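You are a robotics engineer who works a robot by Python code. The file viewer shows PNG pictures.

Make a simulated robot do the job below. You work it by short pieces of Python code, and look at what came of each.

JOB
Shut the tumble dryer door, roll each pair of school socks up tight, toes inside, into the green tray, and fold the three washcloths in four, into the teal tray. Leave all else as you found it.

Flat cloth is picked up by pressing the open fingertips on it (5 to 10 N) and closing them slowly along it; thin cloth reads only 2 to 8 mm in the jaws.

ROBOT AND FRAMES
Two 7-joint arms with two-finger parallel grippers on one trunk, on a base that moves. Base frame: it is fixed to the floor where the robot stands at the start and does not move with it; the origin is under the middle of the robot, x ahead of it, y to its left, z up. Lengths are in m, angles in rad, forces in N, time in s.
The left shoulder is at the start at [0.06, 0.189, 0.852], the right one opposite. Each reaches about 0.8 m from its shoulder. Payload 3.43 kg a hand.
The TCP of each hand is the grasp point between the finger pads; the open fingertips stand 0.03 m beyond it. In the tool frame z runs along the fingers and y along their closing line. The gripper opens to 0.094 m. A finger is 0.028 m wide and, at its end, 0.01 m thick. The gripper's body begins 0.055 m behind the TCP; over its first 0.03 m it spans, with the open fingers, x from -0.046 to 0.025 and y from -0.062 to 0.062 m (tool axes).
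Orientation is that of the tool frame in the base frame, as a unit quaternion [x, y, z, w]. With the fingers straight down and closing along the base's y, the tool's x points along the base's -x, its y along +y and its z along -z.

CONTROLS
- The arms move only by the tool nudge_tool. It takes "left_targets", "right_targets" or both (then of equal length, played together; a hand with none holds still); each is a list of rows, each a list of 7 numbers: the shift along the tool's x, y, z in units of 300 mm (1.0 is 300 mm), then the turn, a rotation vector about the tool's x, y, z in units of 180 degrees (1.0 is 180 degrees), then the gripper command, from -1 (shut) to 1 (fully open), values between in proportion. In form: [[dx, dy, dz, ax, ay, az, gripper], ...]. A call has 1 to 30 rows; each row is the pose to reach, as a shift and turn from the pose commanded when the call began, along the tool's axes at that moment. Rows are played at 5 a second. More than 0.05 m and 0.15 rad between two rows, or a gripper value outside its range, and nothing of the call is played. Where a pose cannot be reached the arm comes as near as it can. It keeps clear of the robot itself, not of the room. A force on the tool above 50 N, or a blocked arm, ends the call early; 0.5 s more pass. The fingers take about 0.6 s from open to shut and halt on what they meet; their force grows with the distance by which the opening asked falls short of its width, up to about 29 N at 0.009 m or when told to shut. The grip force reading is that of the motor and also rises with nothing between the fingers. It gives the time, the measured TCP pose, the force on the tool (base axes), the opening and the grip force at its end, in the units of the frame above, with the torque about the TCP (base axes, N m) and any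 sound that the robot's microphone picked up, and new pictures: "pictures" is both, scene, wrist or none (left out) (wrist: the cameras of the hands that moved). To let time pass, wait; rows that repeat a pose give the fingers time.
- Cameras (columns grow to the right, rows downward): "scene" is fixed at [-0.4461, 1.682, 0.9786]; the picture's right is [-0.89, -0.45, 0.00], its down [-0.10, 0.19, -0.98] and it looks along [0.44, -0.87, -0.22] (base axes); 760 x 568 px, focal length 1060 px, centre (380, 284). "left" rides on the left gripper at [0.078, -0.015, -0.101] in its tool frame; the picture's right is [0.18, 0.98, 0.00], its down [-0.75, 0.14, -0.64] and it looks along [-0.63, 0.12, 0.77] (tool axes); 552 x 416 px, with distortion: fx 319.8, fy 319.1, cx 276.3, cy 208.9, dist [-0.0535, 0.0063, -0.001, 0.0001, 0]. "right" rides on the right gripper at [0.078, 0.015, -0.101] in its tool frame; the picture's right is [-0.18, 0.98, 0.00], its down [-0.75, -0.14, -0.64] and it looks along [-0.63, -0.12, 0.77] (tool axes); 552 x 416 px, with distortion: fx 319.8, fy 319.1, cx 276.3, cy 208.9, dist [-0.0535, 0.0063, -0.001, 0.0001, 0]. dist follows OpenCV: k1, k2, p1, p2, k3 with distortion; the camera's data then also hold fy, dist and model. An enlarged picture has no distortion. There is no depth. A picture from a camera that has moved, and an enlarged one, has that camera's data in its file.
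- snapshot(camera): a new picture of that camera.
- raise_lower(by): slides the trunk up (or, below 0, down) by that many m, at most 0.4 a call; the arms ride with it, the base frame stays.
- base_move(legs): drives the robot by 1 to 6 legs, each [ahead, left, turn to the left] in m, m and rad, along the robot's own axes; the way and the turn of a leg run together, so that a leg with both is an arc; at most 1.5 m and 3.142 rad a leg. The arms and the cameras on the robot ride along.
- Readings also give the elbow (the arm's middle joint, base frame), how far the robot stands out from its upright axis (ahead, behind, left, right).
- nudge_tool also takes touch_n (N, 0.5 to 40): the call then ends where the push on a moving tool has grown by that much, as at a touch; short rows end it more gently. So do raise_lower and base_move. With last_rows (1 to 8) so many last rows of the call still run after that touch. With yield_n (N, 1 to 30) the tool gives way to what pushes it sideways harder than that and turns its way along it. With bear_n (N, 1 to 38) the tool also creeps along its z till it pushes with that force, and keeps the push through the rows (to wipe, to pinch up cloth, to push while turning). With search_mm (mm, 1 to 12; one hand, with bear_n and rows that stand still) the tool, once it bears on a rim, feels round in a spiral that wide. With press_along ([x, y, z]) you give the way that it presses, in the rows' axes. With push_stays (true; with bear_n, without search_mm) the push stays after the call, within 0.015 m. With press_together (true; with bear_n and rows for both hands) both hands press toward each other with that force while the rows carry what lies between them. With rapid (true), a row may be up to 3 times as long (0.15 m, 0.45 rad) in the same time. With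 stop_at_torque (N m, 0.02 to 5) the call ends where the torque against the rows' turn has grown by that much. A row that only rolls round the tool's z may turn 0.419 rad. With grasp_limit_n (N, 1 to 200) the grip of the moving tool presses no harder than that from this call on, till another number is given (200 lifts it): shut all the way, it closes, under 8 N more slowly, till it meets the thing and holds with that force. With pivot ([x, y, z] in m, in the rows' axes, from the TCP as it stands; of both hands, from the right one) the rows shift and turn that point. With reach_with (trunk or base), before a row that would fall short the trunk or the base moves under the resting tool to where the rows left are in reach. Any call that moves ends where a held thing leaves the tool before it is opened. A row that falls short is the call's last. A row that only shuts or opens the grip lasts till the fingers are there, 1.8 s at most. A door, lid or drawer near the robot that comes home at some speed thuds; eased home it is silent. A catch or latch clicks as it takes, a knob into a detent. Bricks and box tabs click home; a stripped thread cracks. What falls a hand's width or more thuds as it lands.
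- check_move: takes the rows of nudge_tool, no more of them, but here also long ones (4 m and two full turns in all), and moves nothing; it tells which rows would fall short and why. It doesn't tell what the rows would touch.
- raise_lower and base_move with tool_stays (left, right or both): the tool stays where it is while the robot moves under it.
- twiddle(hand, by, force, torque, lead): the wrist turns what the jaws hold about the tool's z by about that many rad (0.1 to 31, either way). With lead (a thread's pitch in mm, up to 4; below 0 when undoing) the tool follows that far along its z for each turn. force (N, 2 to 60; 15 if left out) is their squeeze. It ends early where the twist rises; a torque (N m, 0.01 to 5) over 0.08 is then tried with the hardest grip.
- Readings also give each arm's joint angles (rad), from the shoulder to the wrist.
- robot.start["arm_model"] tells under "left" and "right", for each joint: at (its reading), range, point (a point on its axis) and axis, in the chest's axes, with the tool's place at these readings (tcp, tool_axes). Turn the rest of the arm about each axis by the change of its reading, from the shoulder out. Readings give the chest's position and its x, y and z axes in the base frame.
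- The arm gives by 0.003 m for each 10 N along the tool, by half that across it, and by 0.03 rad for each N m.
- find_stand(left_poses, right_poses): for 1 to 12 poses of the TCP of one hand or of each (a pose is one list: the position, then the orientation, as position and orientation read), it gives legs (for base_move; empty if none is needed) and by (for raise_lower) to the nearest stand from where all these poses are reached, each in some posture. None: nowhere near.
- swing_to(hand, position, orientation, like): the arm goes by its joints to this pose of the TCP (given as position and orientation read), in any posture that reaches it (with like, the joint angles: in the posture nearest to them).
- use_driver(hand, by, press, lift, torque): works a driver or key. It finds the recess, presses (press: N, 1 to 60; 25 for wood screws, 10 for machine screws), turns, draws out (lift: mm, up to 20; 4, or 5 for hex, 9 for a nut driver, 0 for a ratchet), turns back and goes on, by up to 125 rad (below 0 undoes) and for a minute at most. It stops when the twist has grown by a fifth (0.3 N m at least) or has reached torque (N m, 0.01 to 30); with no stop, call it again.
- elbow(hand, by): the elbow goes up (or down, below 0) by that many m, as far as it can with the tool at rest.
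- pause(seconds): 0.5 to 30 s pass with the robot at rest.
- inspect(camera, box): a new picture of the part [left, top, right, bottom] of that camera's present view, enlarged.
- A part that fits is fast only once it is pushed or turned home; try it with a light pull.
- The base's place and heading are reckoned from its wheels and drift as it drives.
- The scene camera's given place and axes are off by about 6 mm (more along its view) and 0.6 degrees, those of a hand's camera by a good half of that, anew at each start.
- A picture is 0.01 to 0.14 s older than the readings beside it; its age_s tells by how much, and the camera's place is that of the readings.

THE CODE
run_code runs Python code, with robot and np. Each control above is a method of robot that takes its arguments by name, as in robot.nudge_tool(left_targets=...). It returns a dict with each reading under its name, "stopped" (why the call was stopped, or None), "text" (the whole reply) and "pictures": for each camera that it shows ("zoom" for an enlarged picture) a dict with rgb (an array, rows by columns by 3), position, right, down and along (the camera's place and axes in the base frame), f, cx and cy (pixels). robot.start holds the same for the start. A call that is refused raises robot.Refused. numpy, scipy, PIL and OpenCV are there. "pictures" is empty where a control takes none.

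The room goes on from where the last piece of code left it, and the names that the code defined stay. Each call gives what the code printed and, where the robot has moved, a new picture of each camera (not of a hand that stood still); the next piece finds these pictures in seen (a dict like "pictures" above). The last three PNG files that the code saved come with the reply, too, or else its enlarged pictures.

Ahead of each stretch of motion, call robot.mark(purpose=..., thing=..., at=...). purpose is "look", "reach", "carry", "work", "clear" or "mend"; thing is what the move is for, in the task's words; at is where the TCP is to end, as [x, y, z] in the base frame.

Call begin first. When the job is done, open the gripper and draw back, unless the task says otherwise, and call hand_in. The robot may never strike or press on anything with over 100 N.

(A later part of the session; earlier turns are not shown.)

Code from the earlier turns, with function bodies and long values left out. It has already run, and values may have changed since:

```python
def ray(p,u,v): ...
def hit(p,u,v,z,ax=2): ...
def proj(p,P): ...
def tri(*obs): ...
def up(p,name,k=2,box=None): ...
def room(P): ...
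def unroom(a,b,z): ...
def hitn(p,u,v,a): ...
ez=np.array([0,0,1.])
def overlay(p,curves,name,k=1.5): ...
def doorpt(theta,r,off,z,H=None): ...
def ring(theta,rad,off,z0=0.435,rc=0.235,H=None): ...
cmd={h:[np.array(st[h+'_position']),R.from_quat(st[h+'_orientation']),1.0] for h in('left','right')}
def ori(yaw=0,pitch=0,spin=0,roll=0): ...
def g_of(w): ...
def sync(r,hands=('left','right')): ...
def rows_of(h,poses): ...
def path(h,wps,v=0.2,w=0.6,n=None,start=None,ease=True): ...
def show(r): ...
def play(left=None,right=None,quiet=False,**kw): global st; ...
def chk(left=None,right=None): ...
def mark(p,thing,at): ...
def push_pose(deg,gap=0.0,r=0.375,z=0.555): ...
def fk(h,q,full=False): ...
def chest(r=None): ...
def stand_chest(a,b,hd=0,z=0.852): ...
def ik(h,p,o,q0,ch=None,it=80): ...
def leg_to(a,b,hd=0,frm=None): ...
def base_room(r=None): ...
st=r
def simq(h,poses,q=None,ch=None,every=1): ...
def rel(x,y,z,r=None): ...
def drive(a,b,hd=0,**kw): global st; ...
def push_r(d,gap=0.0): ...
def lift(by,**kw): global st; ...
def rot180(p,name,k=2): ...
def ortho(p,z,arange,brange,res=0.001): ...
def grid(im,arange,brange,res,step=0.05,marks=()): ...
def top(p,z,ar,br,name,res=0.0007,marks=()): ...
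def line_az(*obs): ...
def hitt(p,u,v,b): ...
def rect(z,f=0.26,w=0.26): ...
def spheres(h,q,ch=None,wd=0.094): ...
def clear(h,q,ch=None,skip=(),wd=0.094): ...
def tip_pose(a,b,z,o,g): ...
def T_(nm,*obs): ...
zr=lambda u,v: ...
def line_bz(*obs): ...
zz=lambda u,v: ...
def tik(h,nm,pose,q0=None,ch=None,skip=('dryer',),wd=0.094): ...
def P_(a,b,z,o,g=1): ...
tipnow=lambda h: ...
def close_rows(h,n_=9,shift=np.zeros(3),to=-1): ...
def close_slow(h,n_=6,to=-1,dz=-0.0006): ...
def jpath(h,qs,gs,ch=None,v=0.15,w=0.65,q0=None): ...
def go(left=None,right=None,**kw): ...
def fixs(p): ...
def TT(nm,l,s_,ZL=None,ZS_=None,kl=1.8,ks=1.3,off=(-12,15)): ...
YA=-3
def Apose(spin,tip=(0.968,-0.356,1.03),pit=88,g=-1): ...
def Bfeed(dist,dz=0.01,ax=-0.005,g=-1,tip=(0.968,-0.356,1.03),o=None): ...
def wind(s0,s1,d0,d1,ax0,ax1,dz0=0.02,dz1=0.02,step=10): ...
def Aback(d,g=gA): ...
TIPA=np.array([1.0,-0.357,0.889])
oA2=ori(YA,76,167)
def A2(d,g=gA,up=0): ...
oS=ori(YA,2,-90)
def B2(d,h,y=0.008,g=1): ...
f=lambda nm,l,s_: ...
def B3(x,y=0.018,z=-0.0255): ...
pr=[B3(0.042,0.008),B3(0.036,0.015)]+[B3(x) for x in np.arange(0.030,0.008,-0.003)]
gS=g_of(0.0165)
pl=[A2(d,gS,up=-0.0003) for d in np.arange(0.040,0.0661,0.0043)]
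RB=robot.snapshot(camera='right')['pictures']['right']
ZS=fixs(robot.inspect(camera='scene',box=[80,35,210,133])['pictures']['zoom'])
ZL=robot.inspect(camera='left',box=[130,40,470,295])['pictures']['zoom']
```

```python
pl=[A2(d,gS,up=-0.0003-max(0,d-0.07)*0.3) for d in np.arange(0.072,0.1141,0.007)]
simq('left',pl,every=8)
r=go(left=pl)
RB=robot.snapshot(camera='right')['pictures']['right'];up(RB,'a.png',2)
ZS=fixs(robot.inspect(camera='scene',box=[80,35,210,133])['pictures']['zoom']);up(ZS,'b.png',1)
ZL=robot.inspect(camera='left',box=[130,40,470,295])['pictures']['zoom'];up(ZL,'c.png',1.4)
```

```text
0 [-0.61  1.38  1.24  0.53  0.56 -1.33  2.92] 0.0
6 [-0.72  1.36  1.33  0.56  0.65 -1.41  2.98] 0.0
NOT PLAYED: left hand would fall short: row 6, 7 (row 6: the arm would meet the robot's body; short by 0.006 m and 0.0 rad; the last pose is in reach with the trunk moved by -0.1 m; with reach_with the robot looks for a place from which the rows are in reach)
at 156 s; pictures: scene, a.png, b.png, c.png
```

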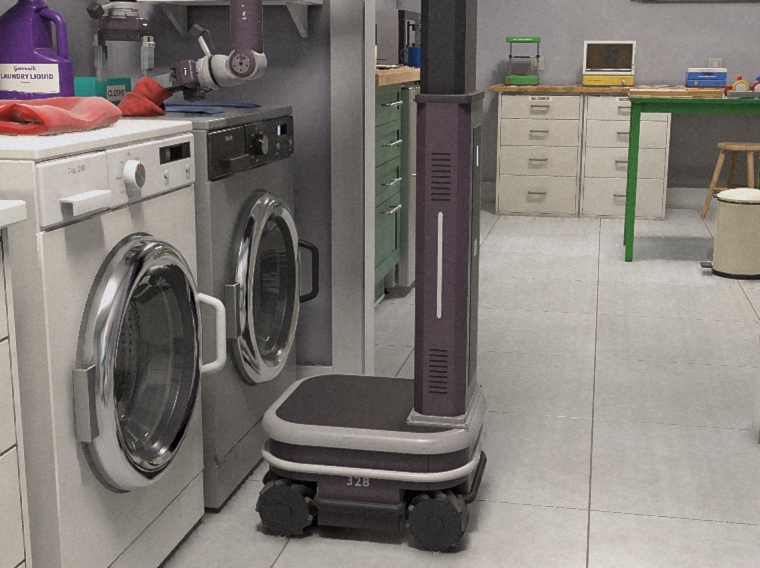

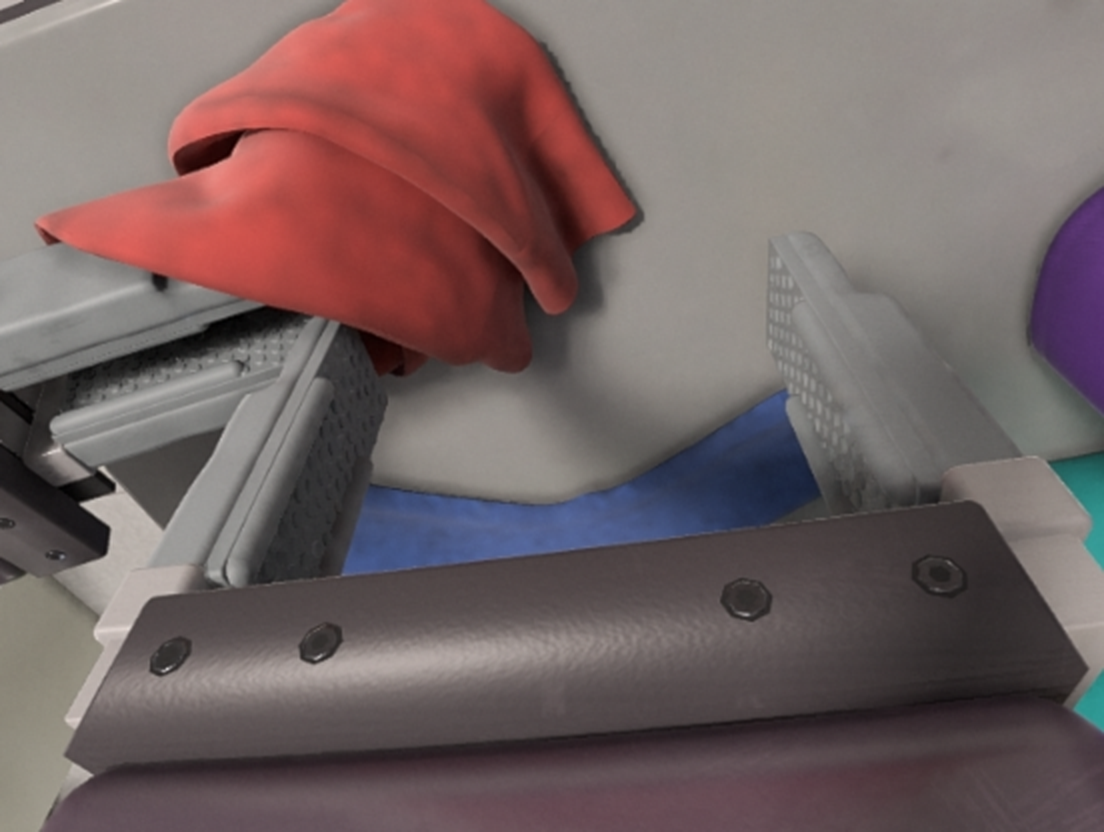

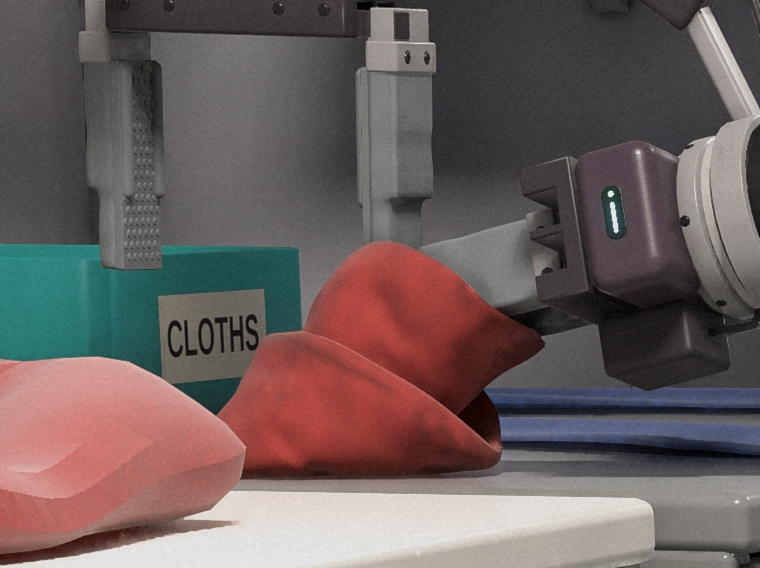

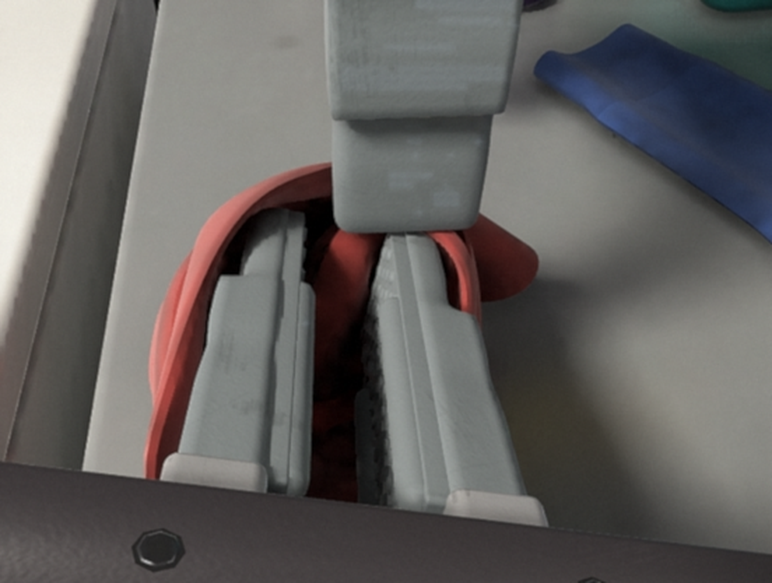

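```python
t0=tipnow('left');print(t0)
pl=path('left',[tip_pose(t0[0]-0.022,t0[1]+0.001,t0[2]+0.003,ori(YA,72,165),gS),tip_pose(t0[0]-0.055,t0[1]+0.003,t0[2]+0.02,ori(YA,62,160),g_of(0.03))],v=0.035,w=0.2)
simq('left',pl,every=8)
r=go(left=pl)
RB=robot.snapshot(camera='right')['pictures']['right'];up(RB,'a.png',2)
ZS=fixs(robot.inspect(camera='scene',box=[80,35,210,133])['pictures']['zoom']);up(ZS,'b.png',1)
ZL=robot.inspect(camera='left',box=[130,0,470,255])['pictures']['zoom'];up(ZL,'c.png',1.4)
```

```text
[ 0.9351 -0.3534  0.9044]
0 [-0.61  1.37  1.24  0.53  0.55 -1.32  2.91] 0.0001
8 [-0.68  1.03  1.43  0.79  0.59 -1.21  2.88] 0.0
10 [-0.68  0.96  1.45  0.85  0.6  -1.18  2.87] 0.0002
t=158.6 stopped=None
 left: room[ 0.8525 -0.3492  0.9384] F[ 0.5 -0.5  1.2] w=0.0297 gf=0.1 q[-0.7   0.96  1.45  0.86  0.61 -1.18  2.87]
 right: room[ 0.9951 -0.3796  0.9513] F[ 0.1 -0.1  0.3] w=0.0939 gf=0.0 q[-0.4   1.53 -0.05  0.97 -0.02  0.66  2.05]
 | left joints allow a turn about the tool's z of: [5.934, -0.175]
at 159 s; pictures: scene, left, a.png, b.png, c.png
```

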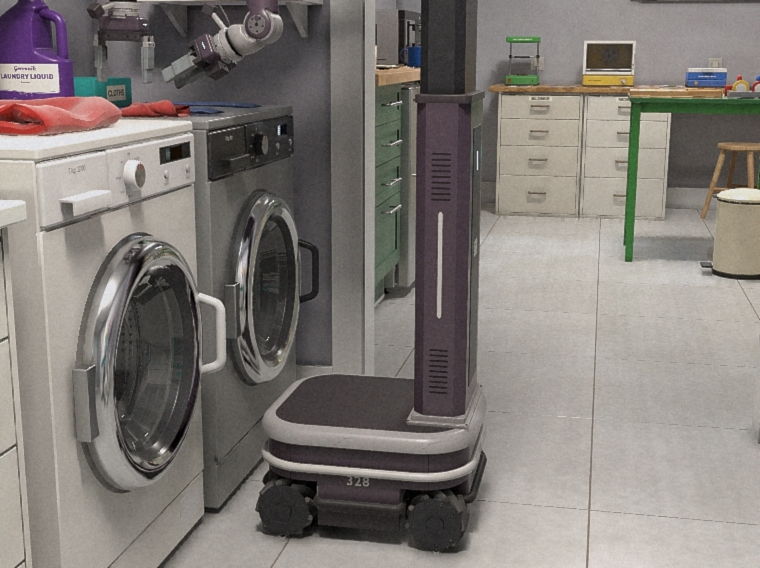

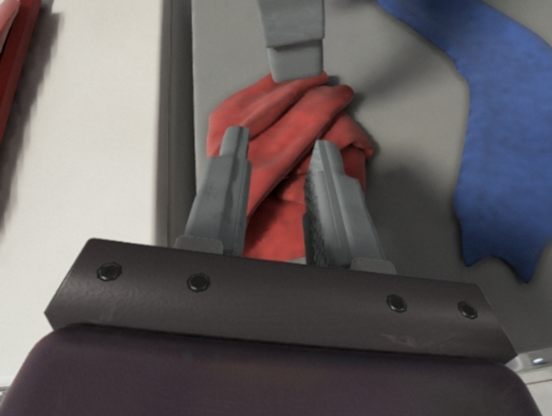

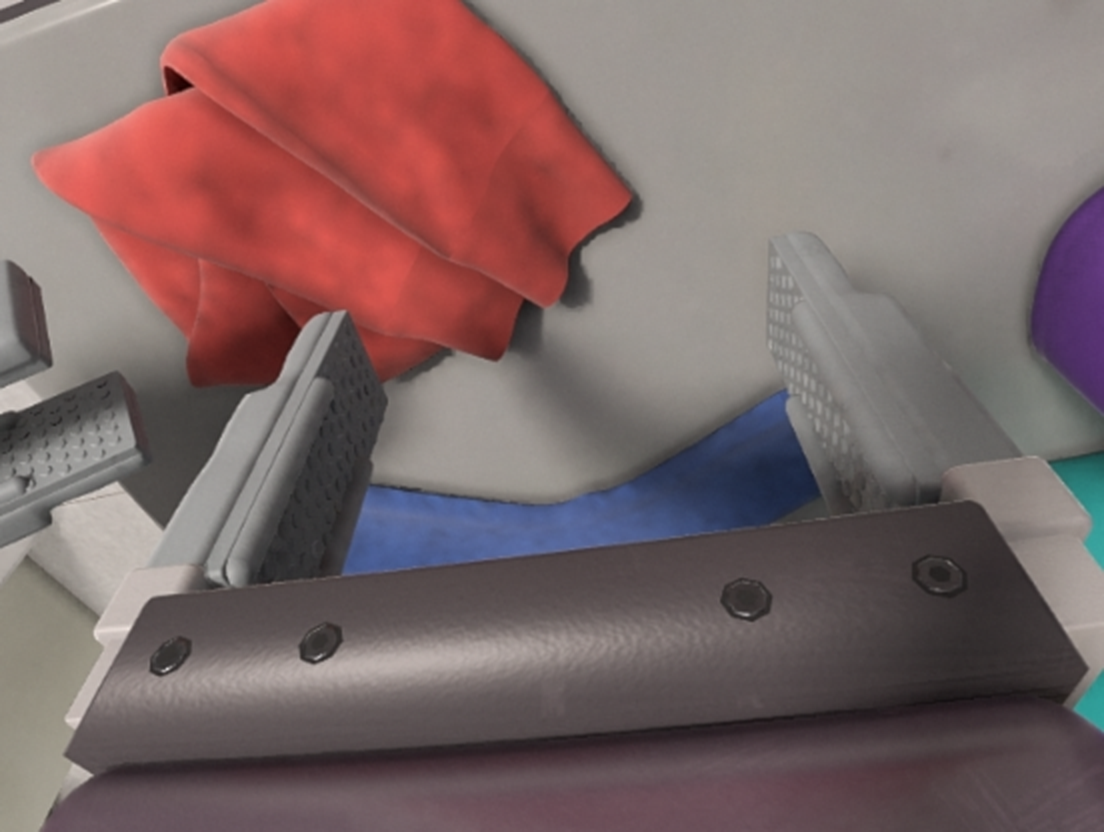

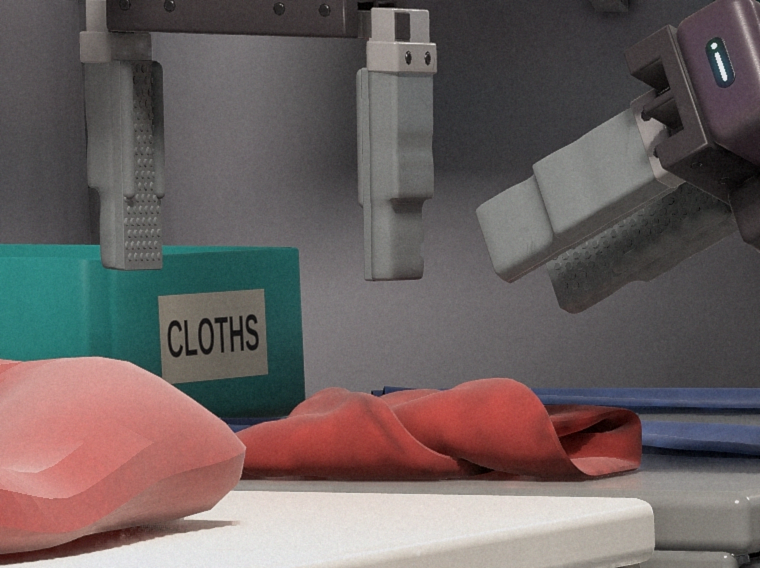

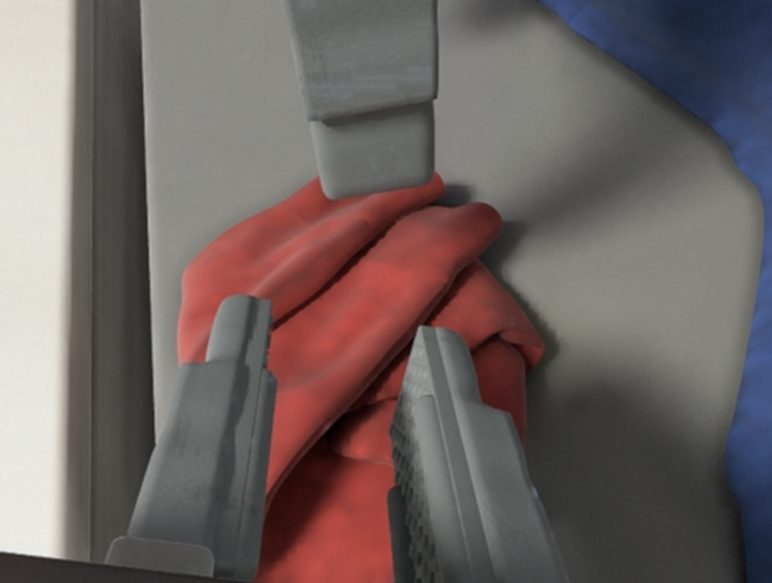

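```python
pl=path('left',[P_(0.85,-0.29,1.0,ori(-15,55,160)),P_(0.87,-0.17,1.05,ori(-42,52,160))],v=0.13,w=0.5)
pr=[tuple(cmd['right'])]*3+path('right',[tip_pose(1.0,-0.375,1.0,ori(25,8,-68),1)],v=0.1,w=0.5)
simq('left',pl,every=3);simq('right',pr,every=4)
mark('mend','red school socks',pr[-1][0])
r=go(left=pl,right=pr)
RB=robot.snapshot(camera='right')['pictures']['right'];LB=robot.snapshot(camera='left')['pictures']['left']
top(RB,0.868,(0.83,1.1),(-0.52,-0.24),'a.png',0.0004);top(LB,0.868,(0.83,1.1),(-0.52,-0.24),'b.png',0.0004)
```

```text
0 [-0.62  0.86  1.5   0.92  0.49 -1.18  2.87] 0.0
3 [-0.26  0.51  1.6   1.21  0.   -1.14  2.79] 0.0001
6 [ 0.3   0.37  1.48  1.35 -0.8  -0.97  2.73] 0.0001
9 [ 0.53  0.46  1.27  1.33 -1.34 -0.88  2.91] 0.0
0 [-0.4   1.55 -0.06  0.95 -0.02  0.67  2.04] 0.0002
4 [-0.4   1.5  -0.04  1.   -0.03  0.64  1.93] 0.0
8 [-0.4   1.36 -0.02  1.15 -0.03  0.56  1.57] 0.0
12 [-0.4   1.25 -0.    1.25  0.    0.51  1.21] 0.0
13 [-0.4   1.24  0.    1.26  0.01  0.5   1.14] 0.0
t=162.5 stopped=None
 left: room[ 0.8683 -0.171   1.0497] F[ 0.1 -0.5  0.8] w=0.0939 gf=0.0 q[ 0.53  0.52  1.17  1.43 -1.28 -0.9   2.83]
 right: room[ 0.9959 -0.3765  1.0302] F[-0.1 -0.1  0.3] w=0.0939 gf=0.1 q[-0.4   1.3  -0.14  1.35  0.01  0.48  1.13]
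 | left joints allow a turn about the tool's z of: [6.109, -0.175] | right joints allow a turn about the tool's z of: [1.745, -4.014]
at 163 s; pictures: scene, right, left, a.png, b.png
```

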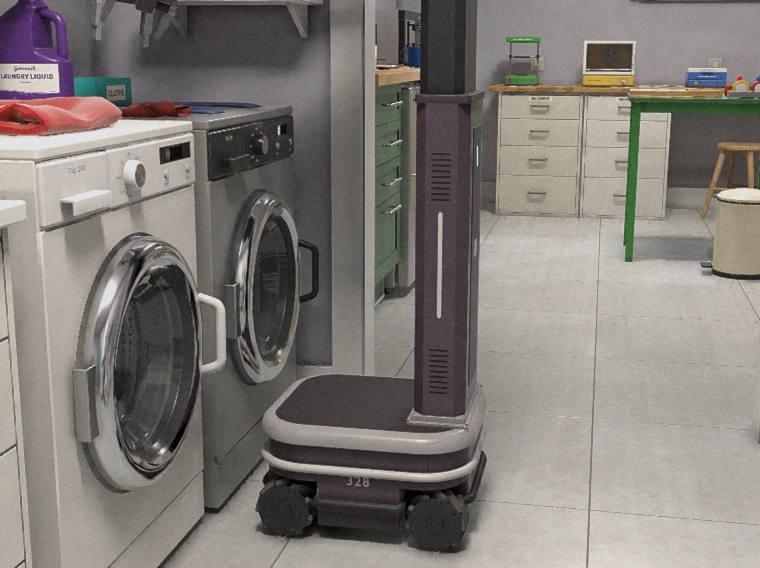

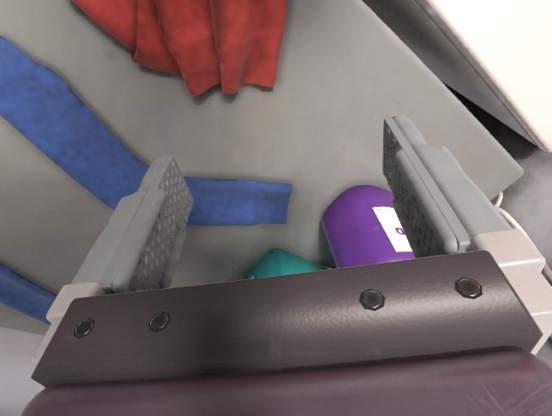

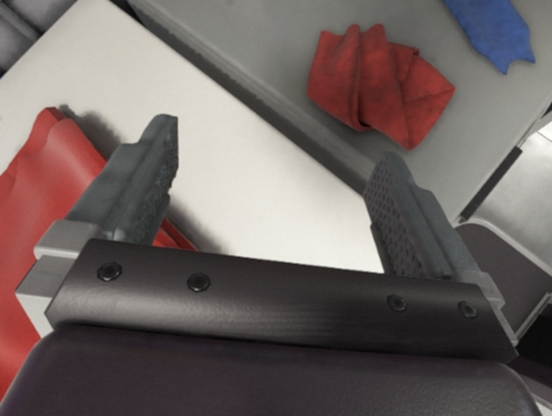

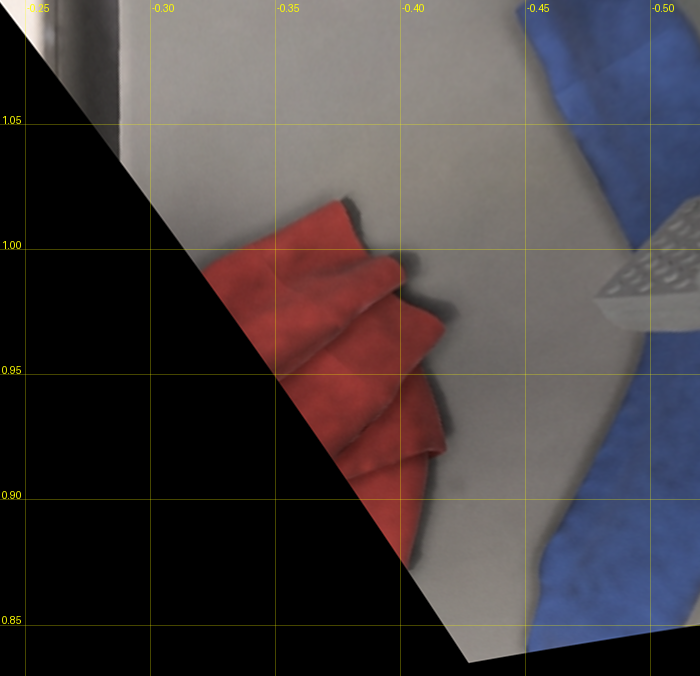

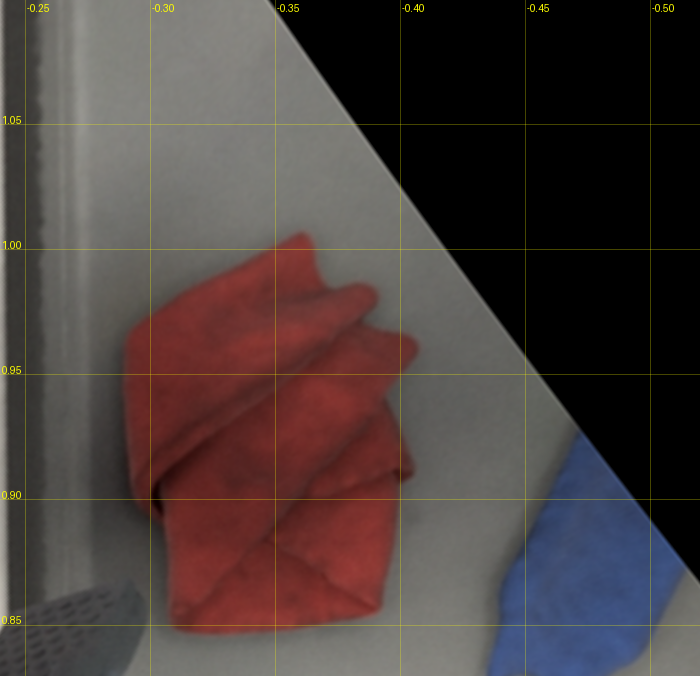

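```python
oC=ori(25,4,-73);G=g_of(0.078)
pr=path('right',[tip_pose(0.990,-0.394,0.885,oC,G)],v=0.12)
mark('mend','red school socks',tip_pose(0.99,-0.394,0.856,oC,G)[0])
r=go(right=pr)
RB=robot.snapshot(camera='right')['pictures']['right']
pB,oB_,_=cmd['right'];mk=[room(pB+oB_.apply([x,y,0.03]))[:2] for y in(-0.039,0.039) for x in(-0.014,0.014)]
top(RB,0.864,(0.92,1.06),(-0.47,-0.32),'a.png',0.00025,mk)
```

```text
t=164.2 stopped=None
 left: room[ 0.8689 -0.1706  1.0499] F[ 0.  -0.5  0.7] w=0.0939 gf=0.2 q[ 0.53  0.52  1.16  1.42 -1.28 -0.9   2.83]
 right: room[ 0.9877 -0.3947  0.9151] F[ 0.1 -0.4  0.2] w=0.0774 gf=0.0 q[-0.37  1.62 -0.12  1.04  0.01  0.51  1.2 ]
 | right joints allow a turn about the tool's z of: [1.745, -4.189]
at 164 s; pictures: scene, right, a.png
```

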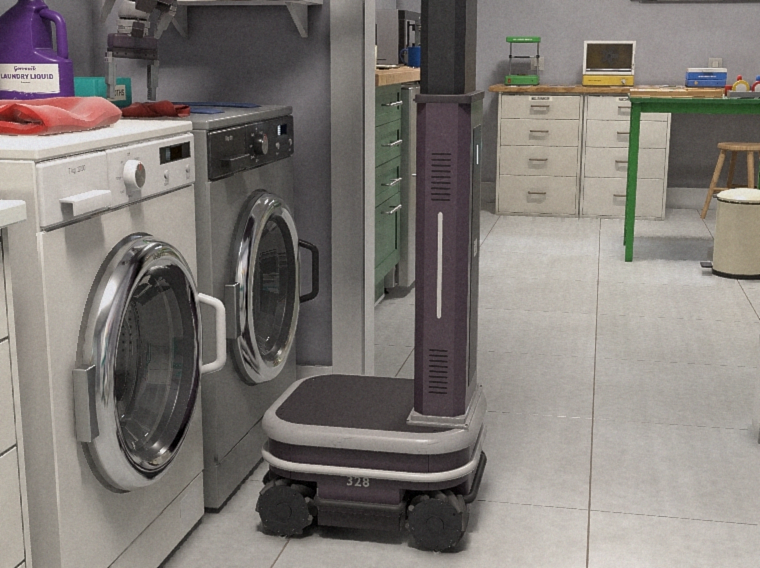

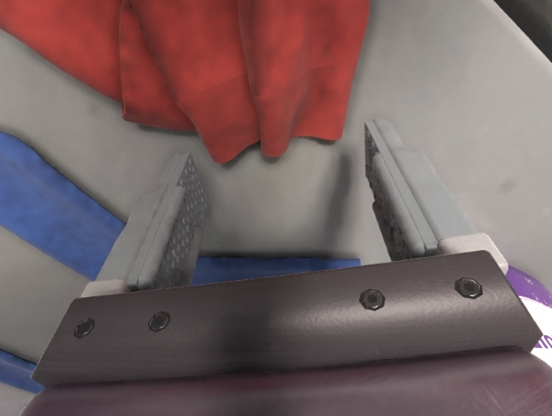

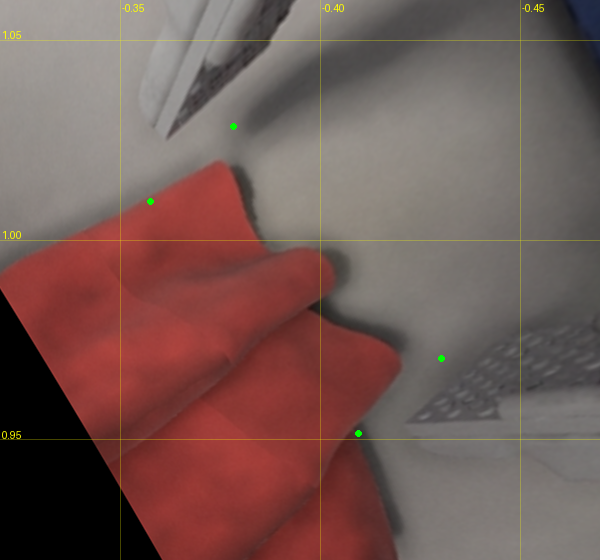

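```python
G=g_of(0.085);a0,b0=0.993,-0.3945
pr=[tip_pose(a0,b0,z,oC,G) for z in np.arange(0.876,0.845,-0.005)]
r=play(right=pr,touch_n=3,quiet=True);print(r['stopped'],tipnow('right'))
r=play(right=close_slow('right',4)+[(cmd['right'][0]-ez*0.0006,oC,-1)])
```

```text
stopped in row 7 (right hand): the force on the tool changed by as much as was asked; the commanded pose now lies on the row's line, as far along as the tool got [ 0.9936 -0.3953  0.8555]
t=173.7 stopped=None
 left: room[ 0.869  -0.1705  1.0499] F[ 0.3 -0.6  0.7] w=0.0939 gf=0.0 q[ 0.53  0.52  1.16  1.42 -1.28 -0.9   2.83]
 right: room[ 0.9917 -0.3958  0.8847] F[-0.2 -0.6  0.4] w=0.0066 gf=14.6 q[-0.36  1.76 -0.13  0.88  0.01  0.56  1.2 ]
 | right joints allow a turn about the tool's z of: [1.745, -4.189]
at 174 s; pictures: scene, right
```

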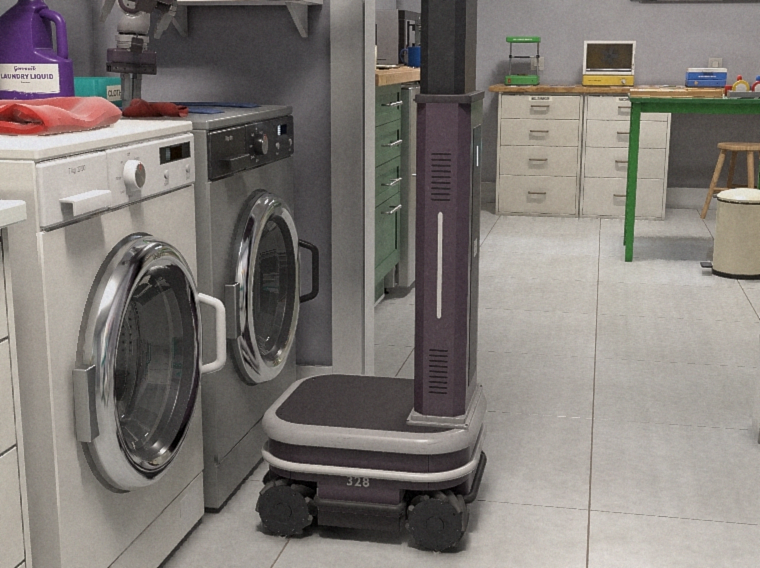

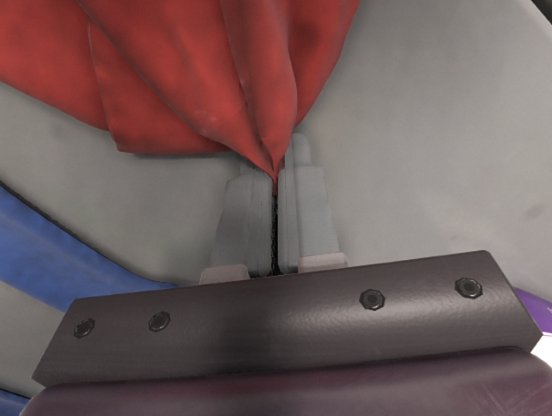

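```python
pr=path('right',[tip_pose(0.965,-0.375,0.97,ori(25,8,-68),-1),tip_pose(0.925,-0.375,1.10,ori(27,15,-48),-1),tip_pose(0.89,-0.385,1.175,ori(27,20,-25),-1)],v=0.1,w=0.4)
simq('right',pr,every=5)
mark('mend','red school socks',pr[-1][0])
r=go(right=pr)
LB=robot.snapshot(camera='left')['pictures']['left'];up(LB,'a.png',2)
ZS=fixs(robot.inspect(camera='scene',box=[110,0,290,135])['pictures']['zoom']);up(ZS,'b.png',1)
```

```text
0 [-0.37  1.71 -0.12  0.94  0.01  0.54  1.19] 0.0
5 [-0.41  1.4  -0.06  1.3   0.01  0.38  1.18] 0.0
10 [-0.45  1.02 -0.01  1.69 -0.01  0.24  1.01] 0.0001
15 [-0.47  0.72 -0.01  1.97 -0.02  0.18  0.72] 0.0001
20 [-0.48  0.53 -0.01  2.13 -0.01  0.14  0.46] 0.0001
t=178.2 stopped=None
 left: room[ 0.8686 -0.1706  1.05  ] F[ 0.3 -0.6  0.8] w=0.0939 gf=0.0 q[ 0.53  0.52  1.16  1.42 -1.28 -0.9   2.83]
 right: room[ 0.8788 -0.3901  1.2033] F[-0.6 -0.1 -0.5] w=0.0066 gf=14.4 q[-0.48  0.49  0.05  2.1  -0.03  0.14  0.47]
 | right joints allow a turn about the tool's z of: [2.618, -3.491]
at 181 s; pictures: scene, right, a.png, b.png
```

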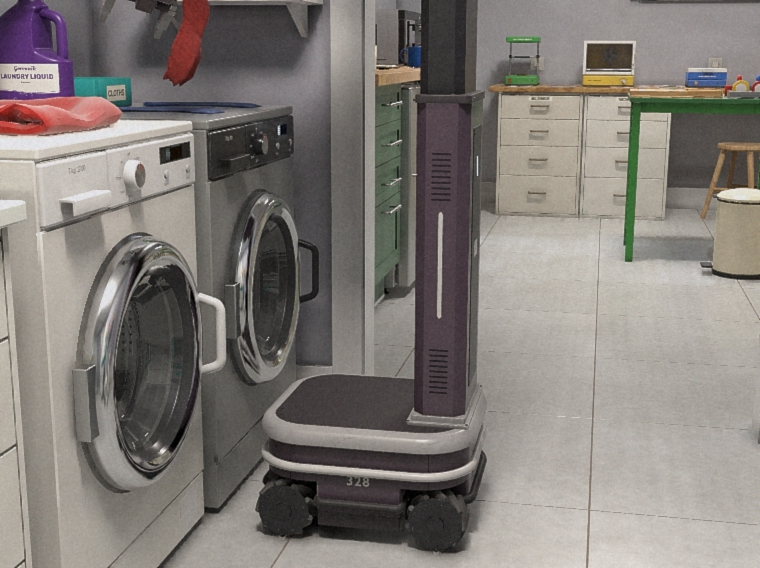

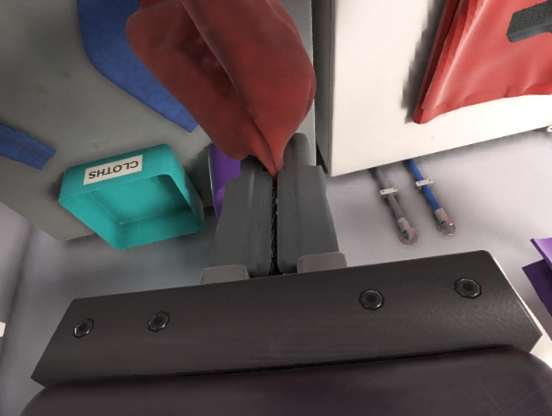

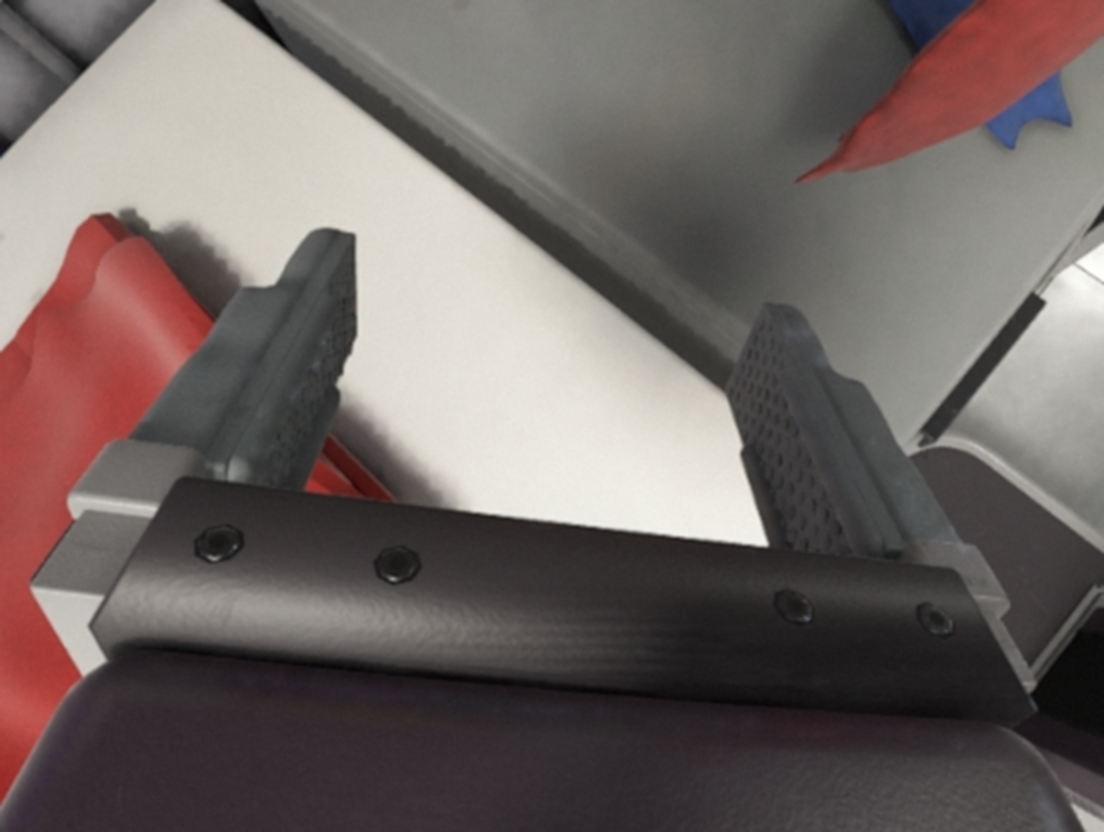

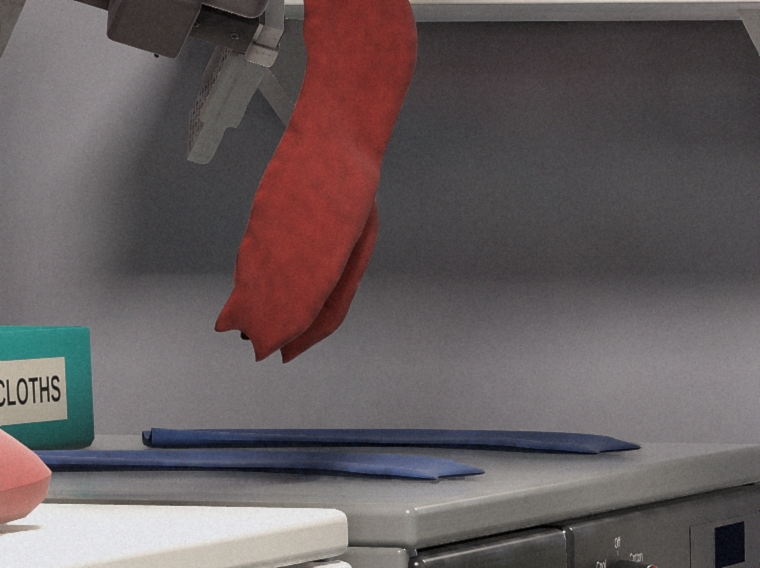

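```python
T_('toe',(LB,797/2,181/2),(ZS,258-9,360+11));print(tipnow('right'))
ba,bb,_=base_room()
SH={'left':np.array([ba+0.0587,bb+0.1888]),'right':np.array([ba+0.0587,bb-0.1889])}
def yaw_to(h,a,b): return np.degrees(np.arctan2(b-SH[h][1],a-SH[h][0]))
def stroke_pose(h,a,b,z,pit,spin,g,past=0.012):
    o=ori(yaw_to(h,a,b),pit,spin);return (unroom(a,b,z)+o.apply([0,0,past-0.03]),o,g)
for zs in(1.356,1.30,1.25):
  ch=stand_chest(ba,bb,0,zs)
  for a in(0.85,0.88,0.91,0.94):
    out=[]
    for pit in(70,60,-10,-15,-20,-25,-30):
        p,o,_=stroke_pose('left',a,-0.35,0.885,pit,168,1);q,e=ik('left',p,o,[-0.4,1.2,0.5,0.9,0,0.5 if pit<0 else -1,2.9],ch,200)
        out.append(f'{pit}:{"ok" if e<0.001 else "--"}'+(f'({q[1]:.1f},{q[2]:.1f})' if pit>0 else ''))
    print(zs,a,' '.join(out))
```

```text
toe [ 0.881  -0.3282  0.9132] [0.0083 0.0083]
[ 0.8881 -0.3854  1.1751]
1.356 0.85 70:ok(1.5,1.0) 60:ok(1.3,1.0) -10:ok -15:ok -20:ok -25:ok -30:--
1.356 0.88 70:ok(1.5,0.9) 60:ok(1.3,0.9) -10:ok -15:ok -20:ok -25:-- -30:--
1.356 0.91 70:ok(1.5,0.9) 60:ok(1.3,0.9) -10:ok -15:ok -20:-- -25:-- -30:--
1.356 0.94 70:ok(1.5,0.8) 60:ok(1.4,0.8) -10:ok -15:-- -20:-- -25:-- -30:--
1.3 0.85 70:ok(1.2,1.1) 60:ok(1.1,1.1) -10:ok -15:ok -20:ok -25:ok -30:--
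1.3 0.88 70:ok(1.2,1.0) 60:ok(1.1,1.0) -10:ok -15:ok -20:ok -25:-- -30:--
1.3 0.91 70:ok(1.2,1.0) 60:ok(1.1,1.0) -10:ok -15:ok -20:ok -25:-- -30:--
1.3 0.94 70:ok(1.3,0.9) 60:ok(1.1,0.9) -10:ok -15:ok -20:-- -25:-- -30:--
1.25 0.85 70:ok(1.0,1.1) 60:ok(0.9,1.1) -10:ok -15:ok -20:ok -25:ok -30:--
1.25 0.88 70:ok(1.0,1.1) 60:ok(0.9,1.0) -10:ok -15:ok -20:ok -25:-- -30:--
1.25 0.91 70:ok(1.0,1.0) 60:ok(0.9,1.0) -10:ok -15:ok -20:-- -25:-- -30:--
1.25 0.94 70:ok(1.0,1.0) 60:ok(0.9,0.9) -10:ok -15:ok -20:-- -25:-- -30:--
at 181 s; pictures: none, as the robot has not moved
```

```python
W=[tip_pose(0.845,-0.39,1.135,ori(30,22,2),-1),tip_pose(0.872,-0.385,1.10,ori(29,23,2),-1),tip_pose(0.93,-0.372,1.048,ori(27,25,2),-1),tip_pose(1.01,-0.352,0.975,ori(25,27,2),-1)]
pr=path('right',W,v=0.07,w=0.3);simq('right',pr,every=6)
mark('mend','red school socks',pr[-1][0])
r=go(right=pr)
LB=robot.snapshot(camera='left')['pictures']['left'];top(LB,0.865,(0.76,1.1),(-0.52,-0.24),'a.png',0.0005)
ZS=fixs(robot.inspect(camera='scene',box=[100,20,240,125])['pictures']['zoom']);up(ZS,'b.png',1)
```

```text
0 [-0.48  0.48  0.06  2.12 -0.03  0.13  0.44] 0.0001
6 [-0.51  0.31  0.34  2.1  -0.31  0.02  0.51] 0.0002
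12 [-0.5   0.14  0.88  1.73 -0.44 -0.01  0.39] 0.0001
18 [-0.46  0.41  0.99  1.32 -0.42 -0.01  0.38] 0.0
24 [-0.44  0.75  0.8   1.14 -0.43 -0.01  0.39] 0.0001
29 [-0.43  1.01  0.56  1.11 -0.44 -0.01  0.4 ] 0.0001
t=187.6 stopped=None
 left: room[ 0.8687 -0.1705  1.0499] F[ 0.3 -0.5  0.8] w=0.0939 gf=0.1 q[ 0.53  0.52  1.16  1.42 -1.28 -0.9   2.83]
 right: room[ 0.9968 -0.3577  1.0018] F[-1.  -0.1 -0.1] w=0.0066 gf=14.1 q[-0.43  1.04  0.47  1.2  -0.   -0.05 -0.03]
 | right joints allow a turn about the tool's z of: [5.76, -5.76]
at 188 s; pictures: scene, right, a.png, b.png
```

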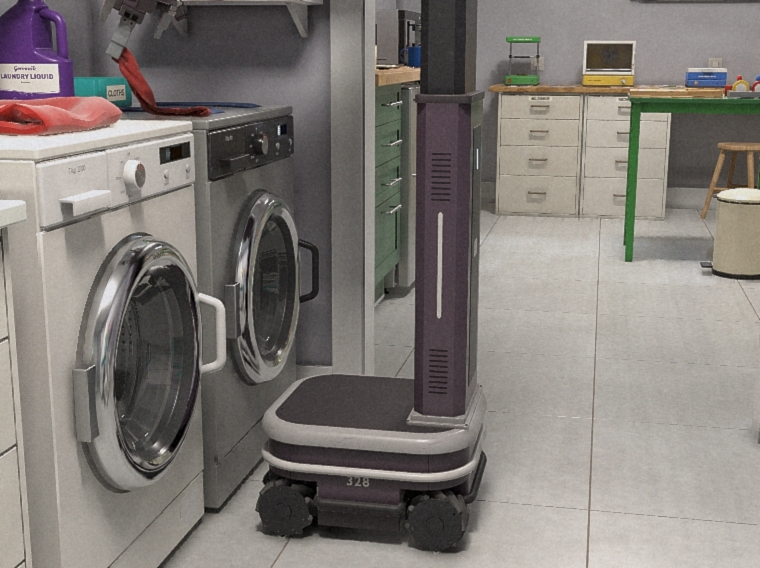

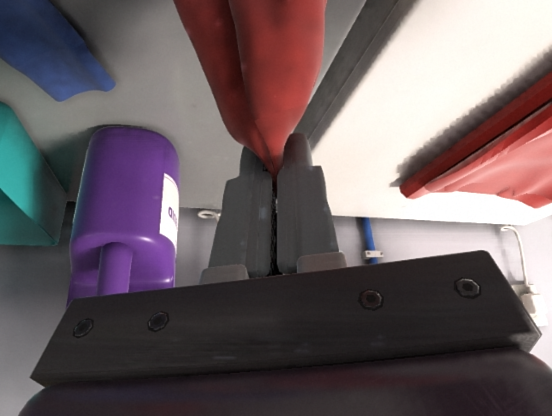

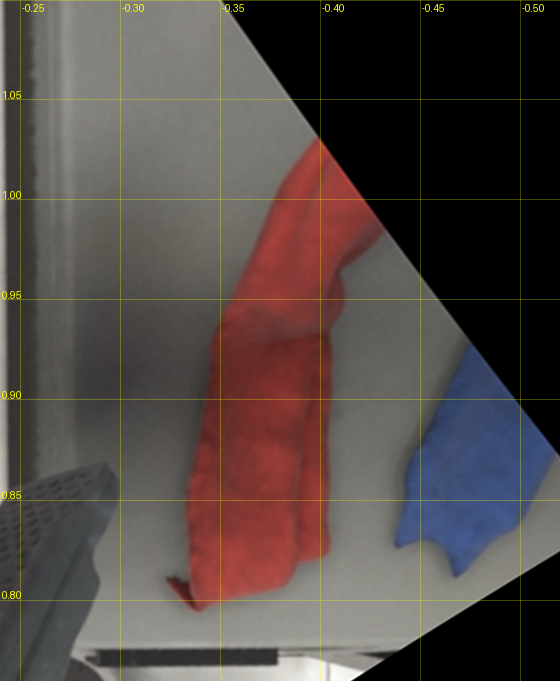

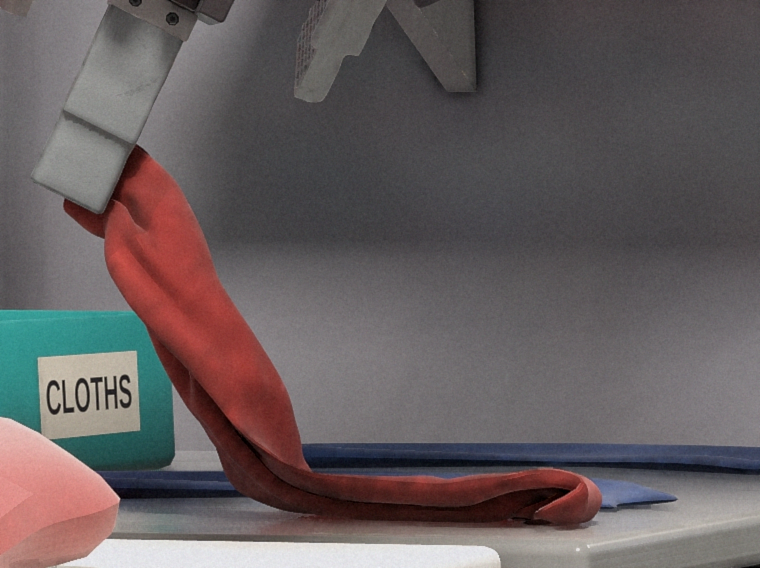

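```python
pr=path('right',[tip_pose(1.075,-0.345,0.945,ori(23,33,0),-1)],v=0.08,w=0.3)
mark('mend','red school socks',tip_pose(1.13,-0.335,0.868,ori(22,38,0),-1)[0])
r=go(right=pr,quiet=True)
r=lift(-0.065)
pr=path('right',[tip_pose(1.132,-0.335,0.872,ori(22,40,0),-1)],v=0.05,w=0.3);q=simq('right',pr,every=6);print(clear('right',q,wd=0.05))
r=go(right=pr)
LB=robot.snapshot(camera='left')['pictures']['left'];top(LB,0.865,(0.76,1.1),(-0.52,-0.24),'a.png',0.0005)
ZS=fixs(robot.inspect(camera='scene',box=[100,20,240,125])['pictures']['zoom']);up(ZS,'b.png',1)
```

```text
t=190.4 stopped=None
 left: room[ 0.8692 -0.1705  0.9851] F[ 0.4 -0.6  1. ] w=0.0939 gf=0.0 q[ 0.53  0.52  1.18  1.4  -1.29 -0.9   2.84]
 right: room[ 1.059  -0.3509  0.906 ] F[-1.   0.2 -0.7] w=0.0066 gf=15.0 q[-0.4   1.35  0.27  0.97 -0.03 -0.04  0.03]
[0.5375, -0.261, 1.2977] [-0.867, 0.123]
0 [-0.39  1.38  0.24  0.94 -0.05 -0.03  0.05] 0.0002
6 [-0.37  1.78 -0.22  0.86  0.19  0.03 -0.19] 0.0002
{'bottle': (0.016, 'fing'), 'dryer': (0.027, 'fing')}
t=193.3 stopped=None
 left: room[ 0.8692 -0.1706  0.9846] F[ 0.5 -0.7  1.1] w=0.0939 gf=0.1 q[ 0.53  0.52  1.18  1.4  -1.28 -0.9   2.84]
 right: room[ 1.1119 -0.3425  0.8951] F[-1.3  0.  -1. ] w=0.0066 gf=14.3 q[-0.38  1.61  0.14  0.67  0.08  0.03 -0.08]
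 | right joints allow a turn about the tool's z of: [3.316, -2.967]
at 193 s; pictures: scene, right, left, a.png, b.png
```

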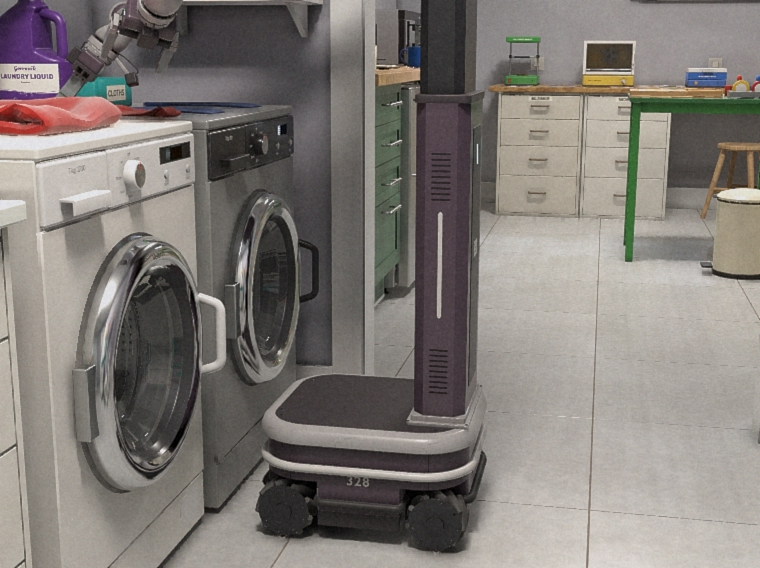

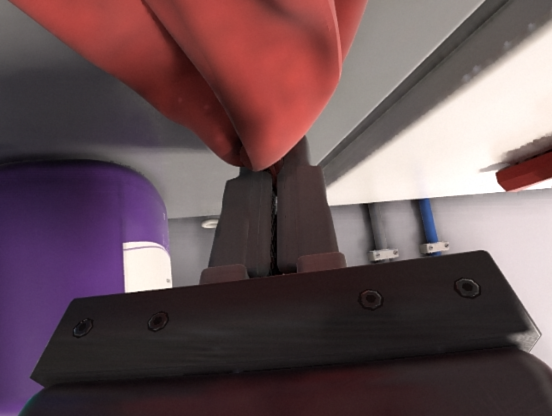

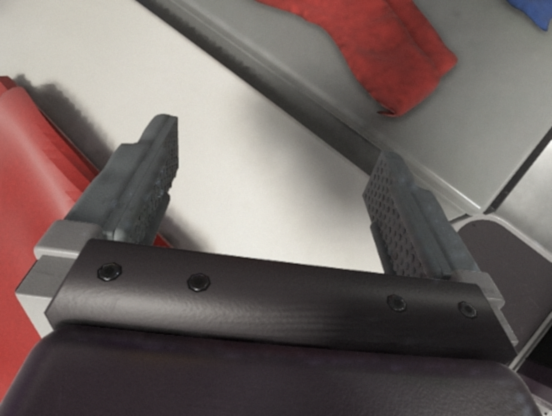

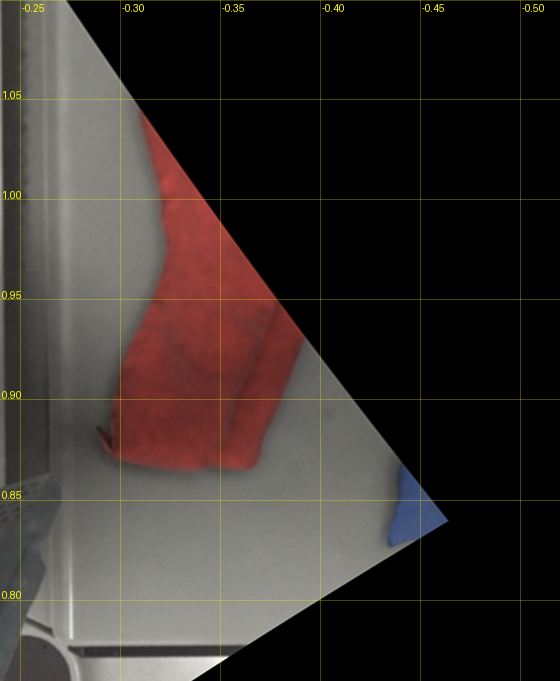

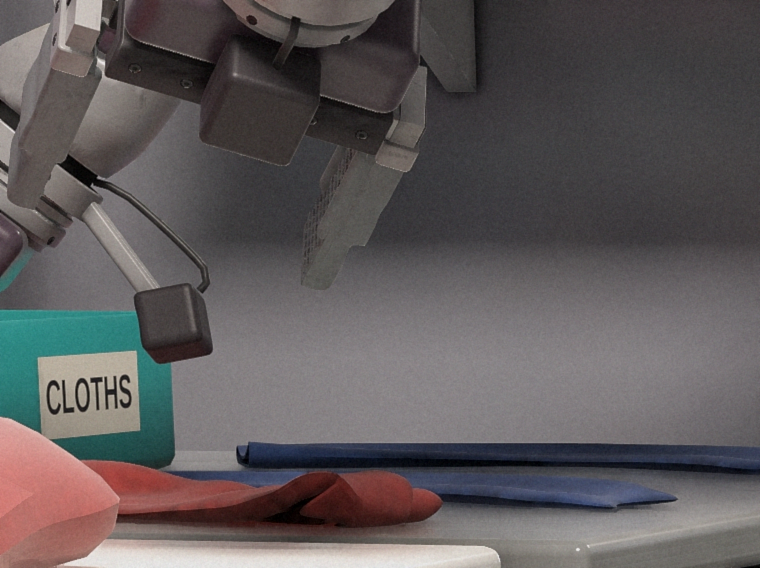

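```python
W=[tip_pose(1.03,-0.355,1.02,ori(24,34,0),-1),tip_pose(0.89,-0.385,1.16,ori(28,28,0),-1),tip_pose(0.785,-0.40,1.15,ori(33,24,-5),-1),tip_pose(0.775,-0.40,1.085,ori(34,24,-6),-1)]
pr=path('right',W,v=0.13,w=0.4);simq('right',pr,every=5)
mark('mend','red school socks',pr[-1][0])
r=go(right=pr)
ZS=fixs(robot.inspect(camera='scene',box=[130,20,290,140])['pictures']['zoom'])
```

```text
0 [-0.38  1.5   0.26  0.66  0.16  0.03 -0.16] 0.0002
5 [-0.39  0.92  0.77  0.79  0.25  0.03 -0.26] 0.0002
10 [-0.42  0.4   0.84  1.28  0.19  0.05 -0.2 ] 0.0002
15 [-0.47 -0.05  0.78  1.71  0.05  0.2  -0.06] 0.0001
20 [-0.58 -0.31  0.82  2.06 -0.02  0.16  0.12] 0.0
24 [-0.6  -0.29  1.08  1.96  0.07 -0.03  0.04] 0.0002
t=198.8 stopped=None
 left: room[ 0.869  -0.1707  0.9841] F[ 0.2 -0.5  0.9] w=0.0939 gf=0.2 q[ 0.53  0.53  1.16  1.42 -1.28 -0.9   2.83]
 right: room[ 0.7662 -0.4061  1.1124] F[-0.7  0.  -0.4] w=0.0066 gf=14.3 q[-0.6  -0.22  0.99  2.01 -0.01 -0.06  0.12]
 | right joints allow a turn about the tool's z of: [3.491, -3.491]
at 200 s; pictures: scene, right, 238_zoom.png
```

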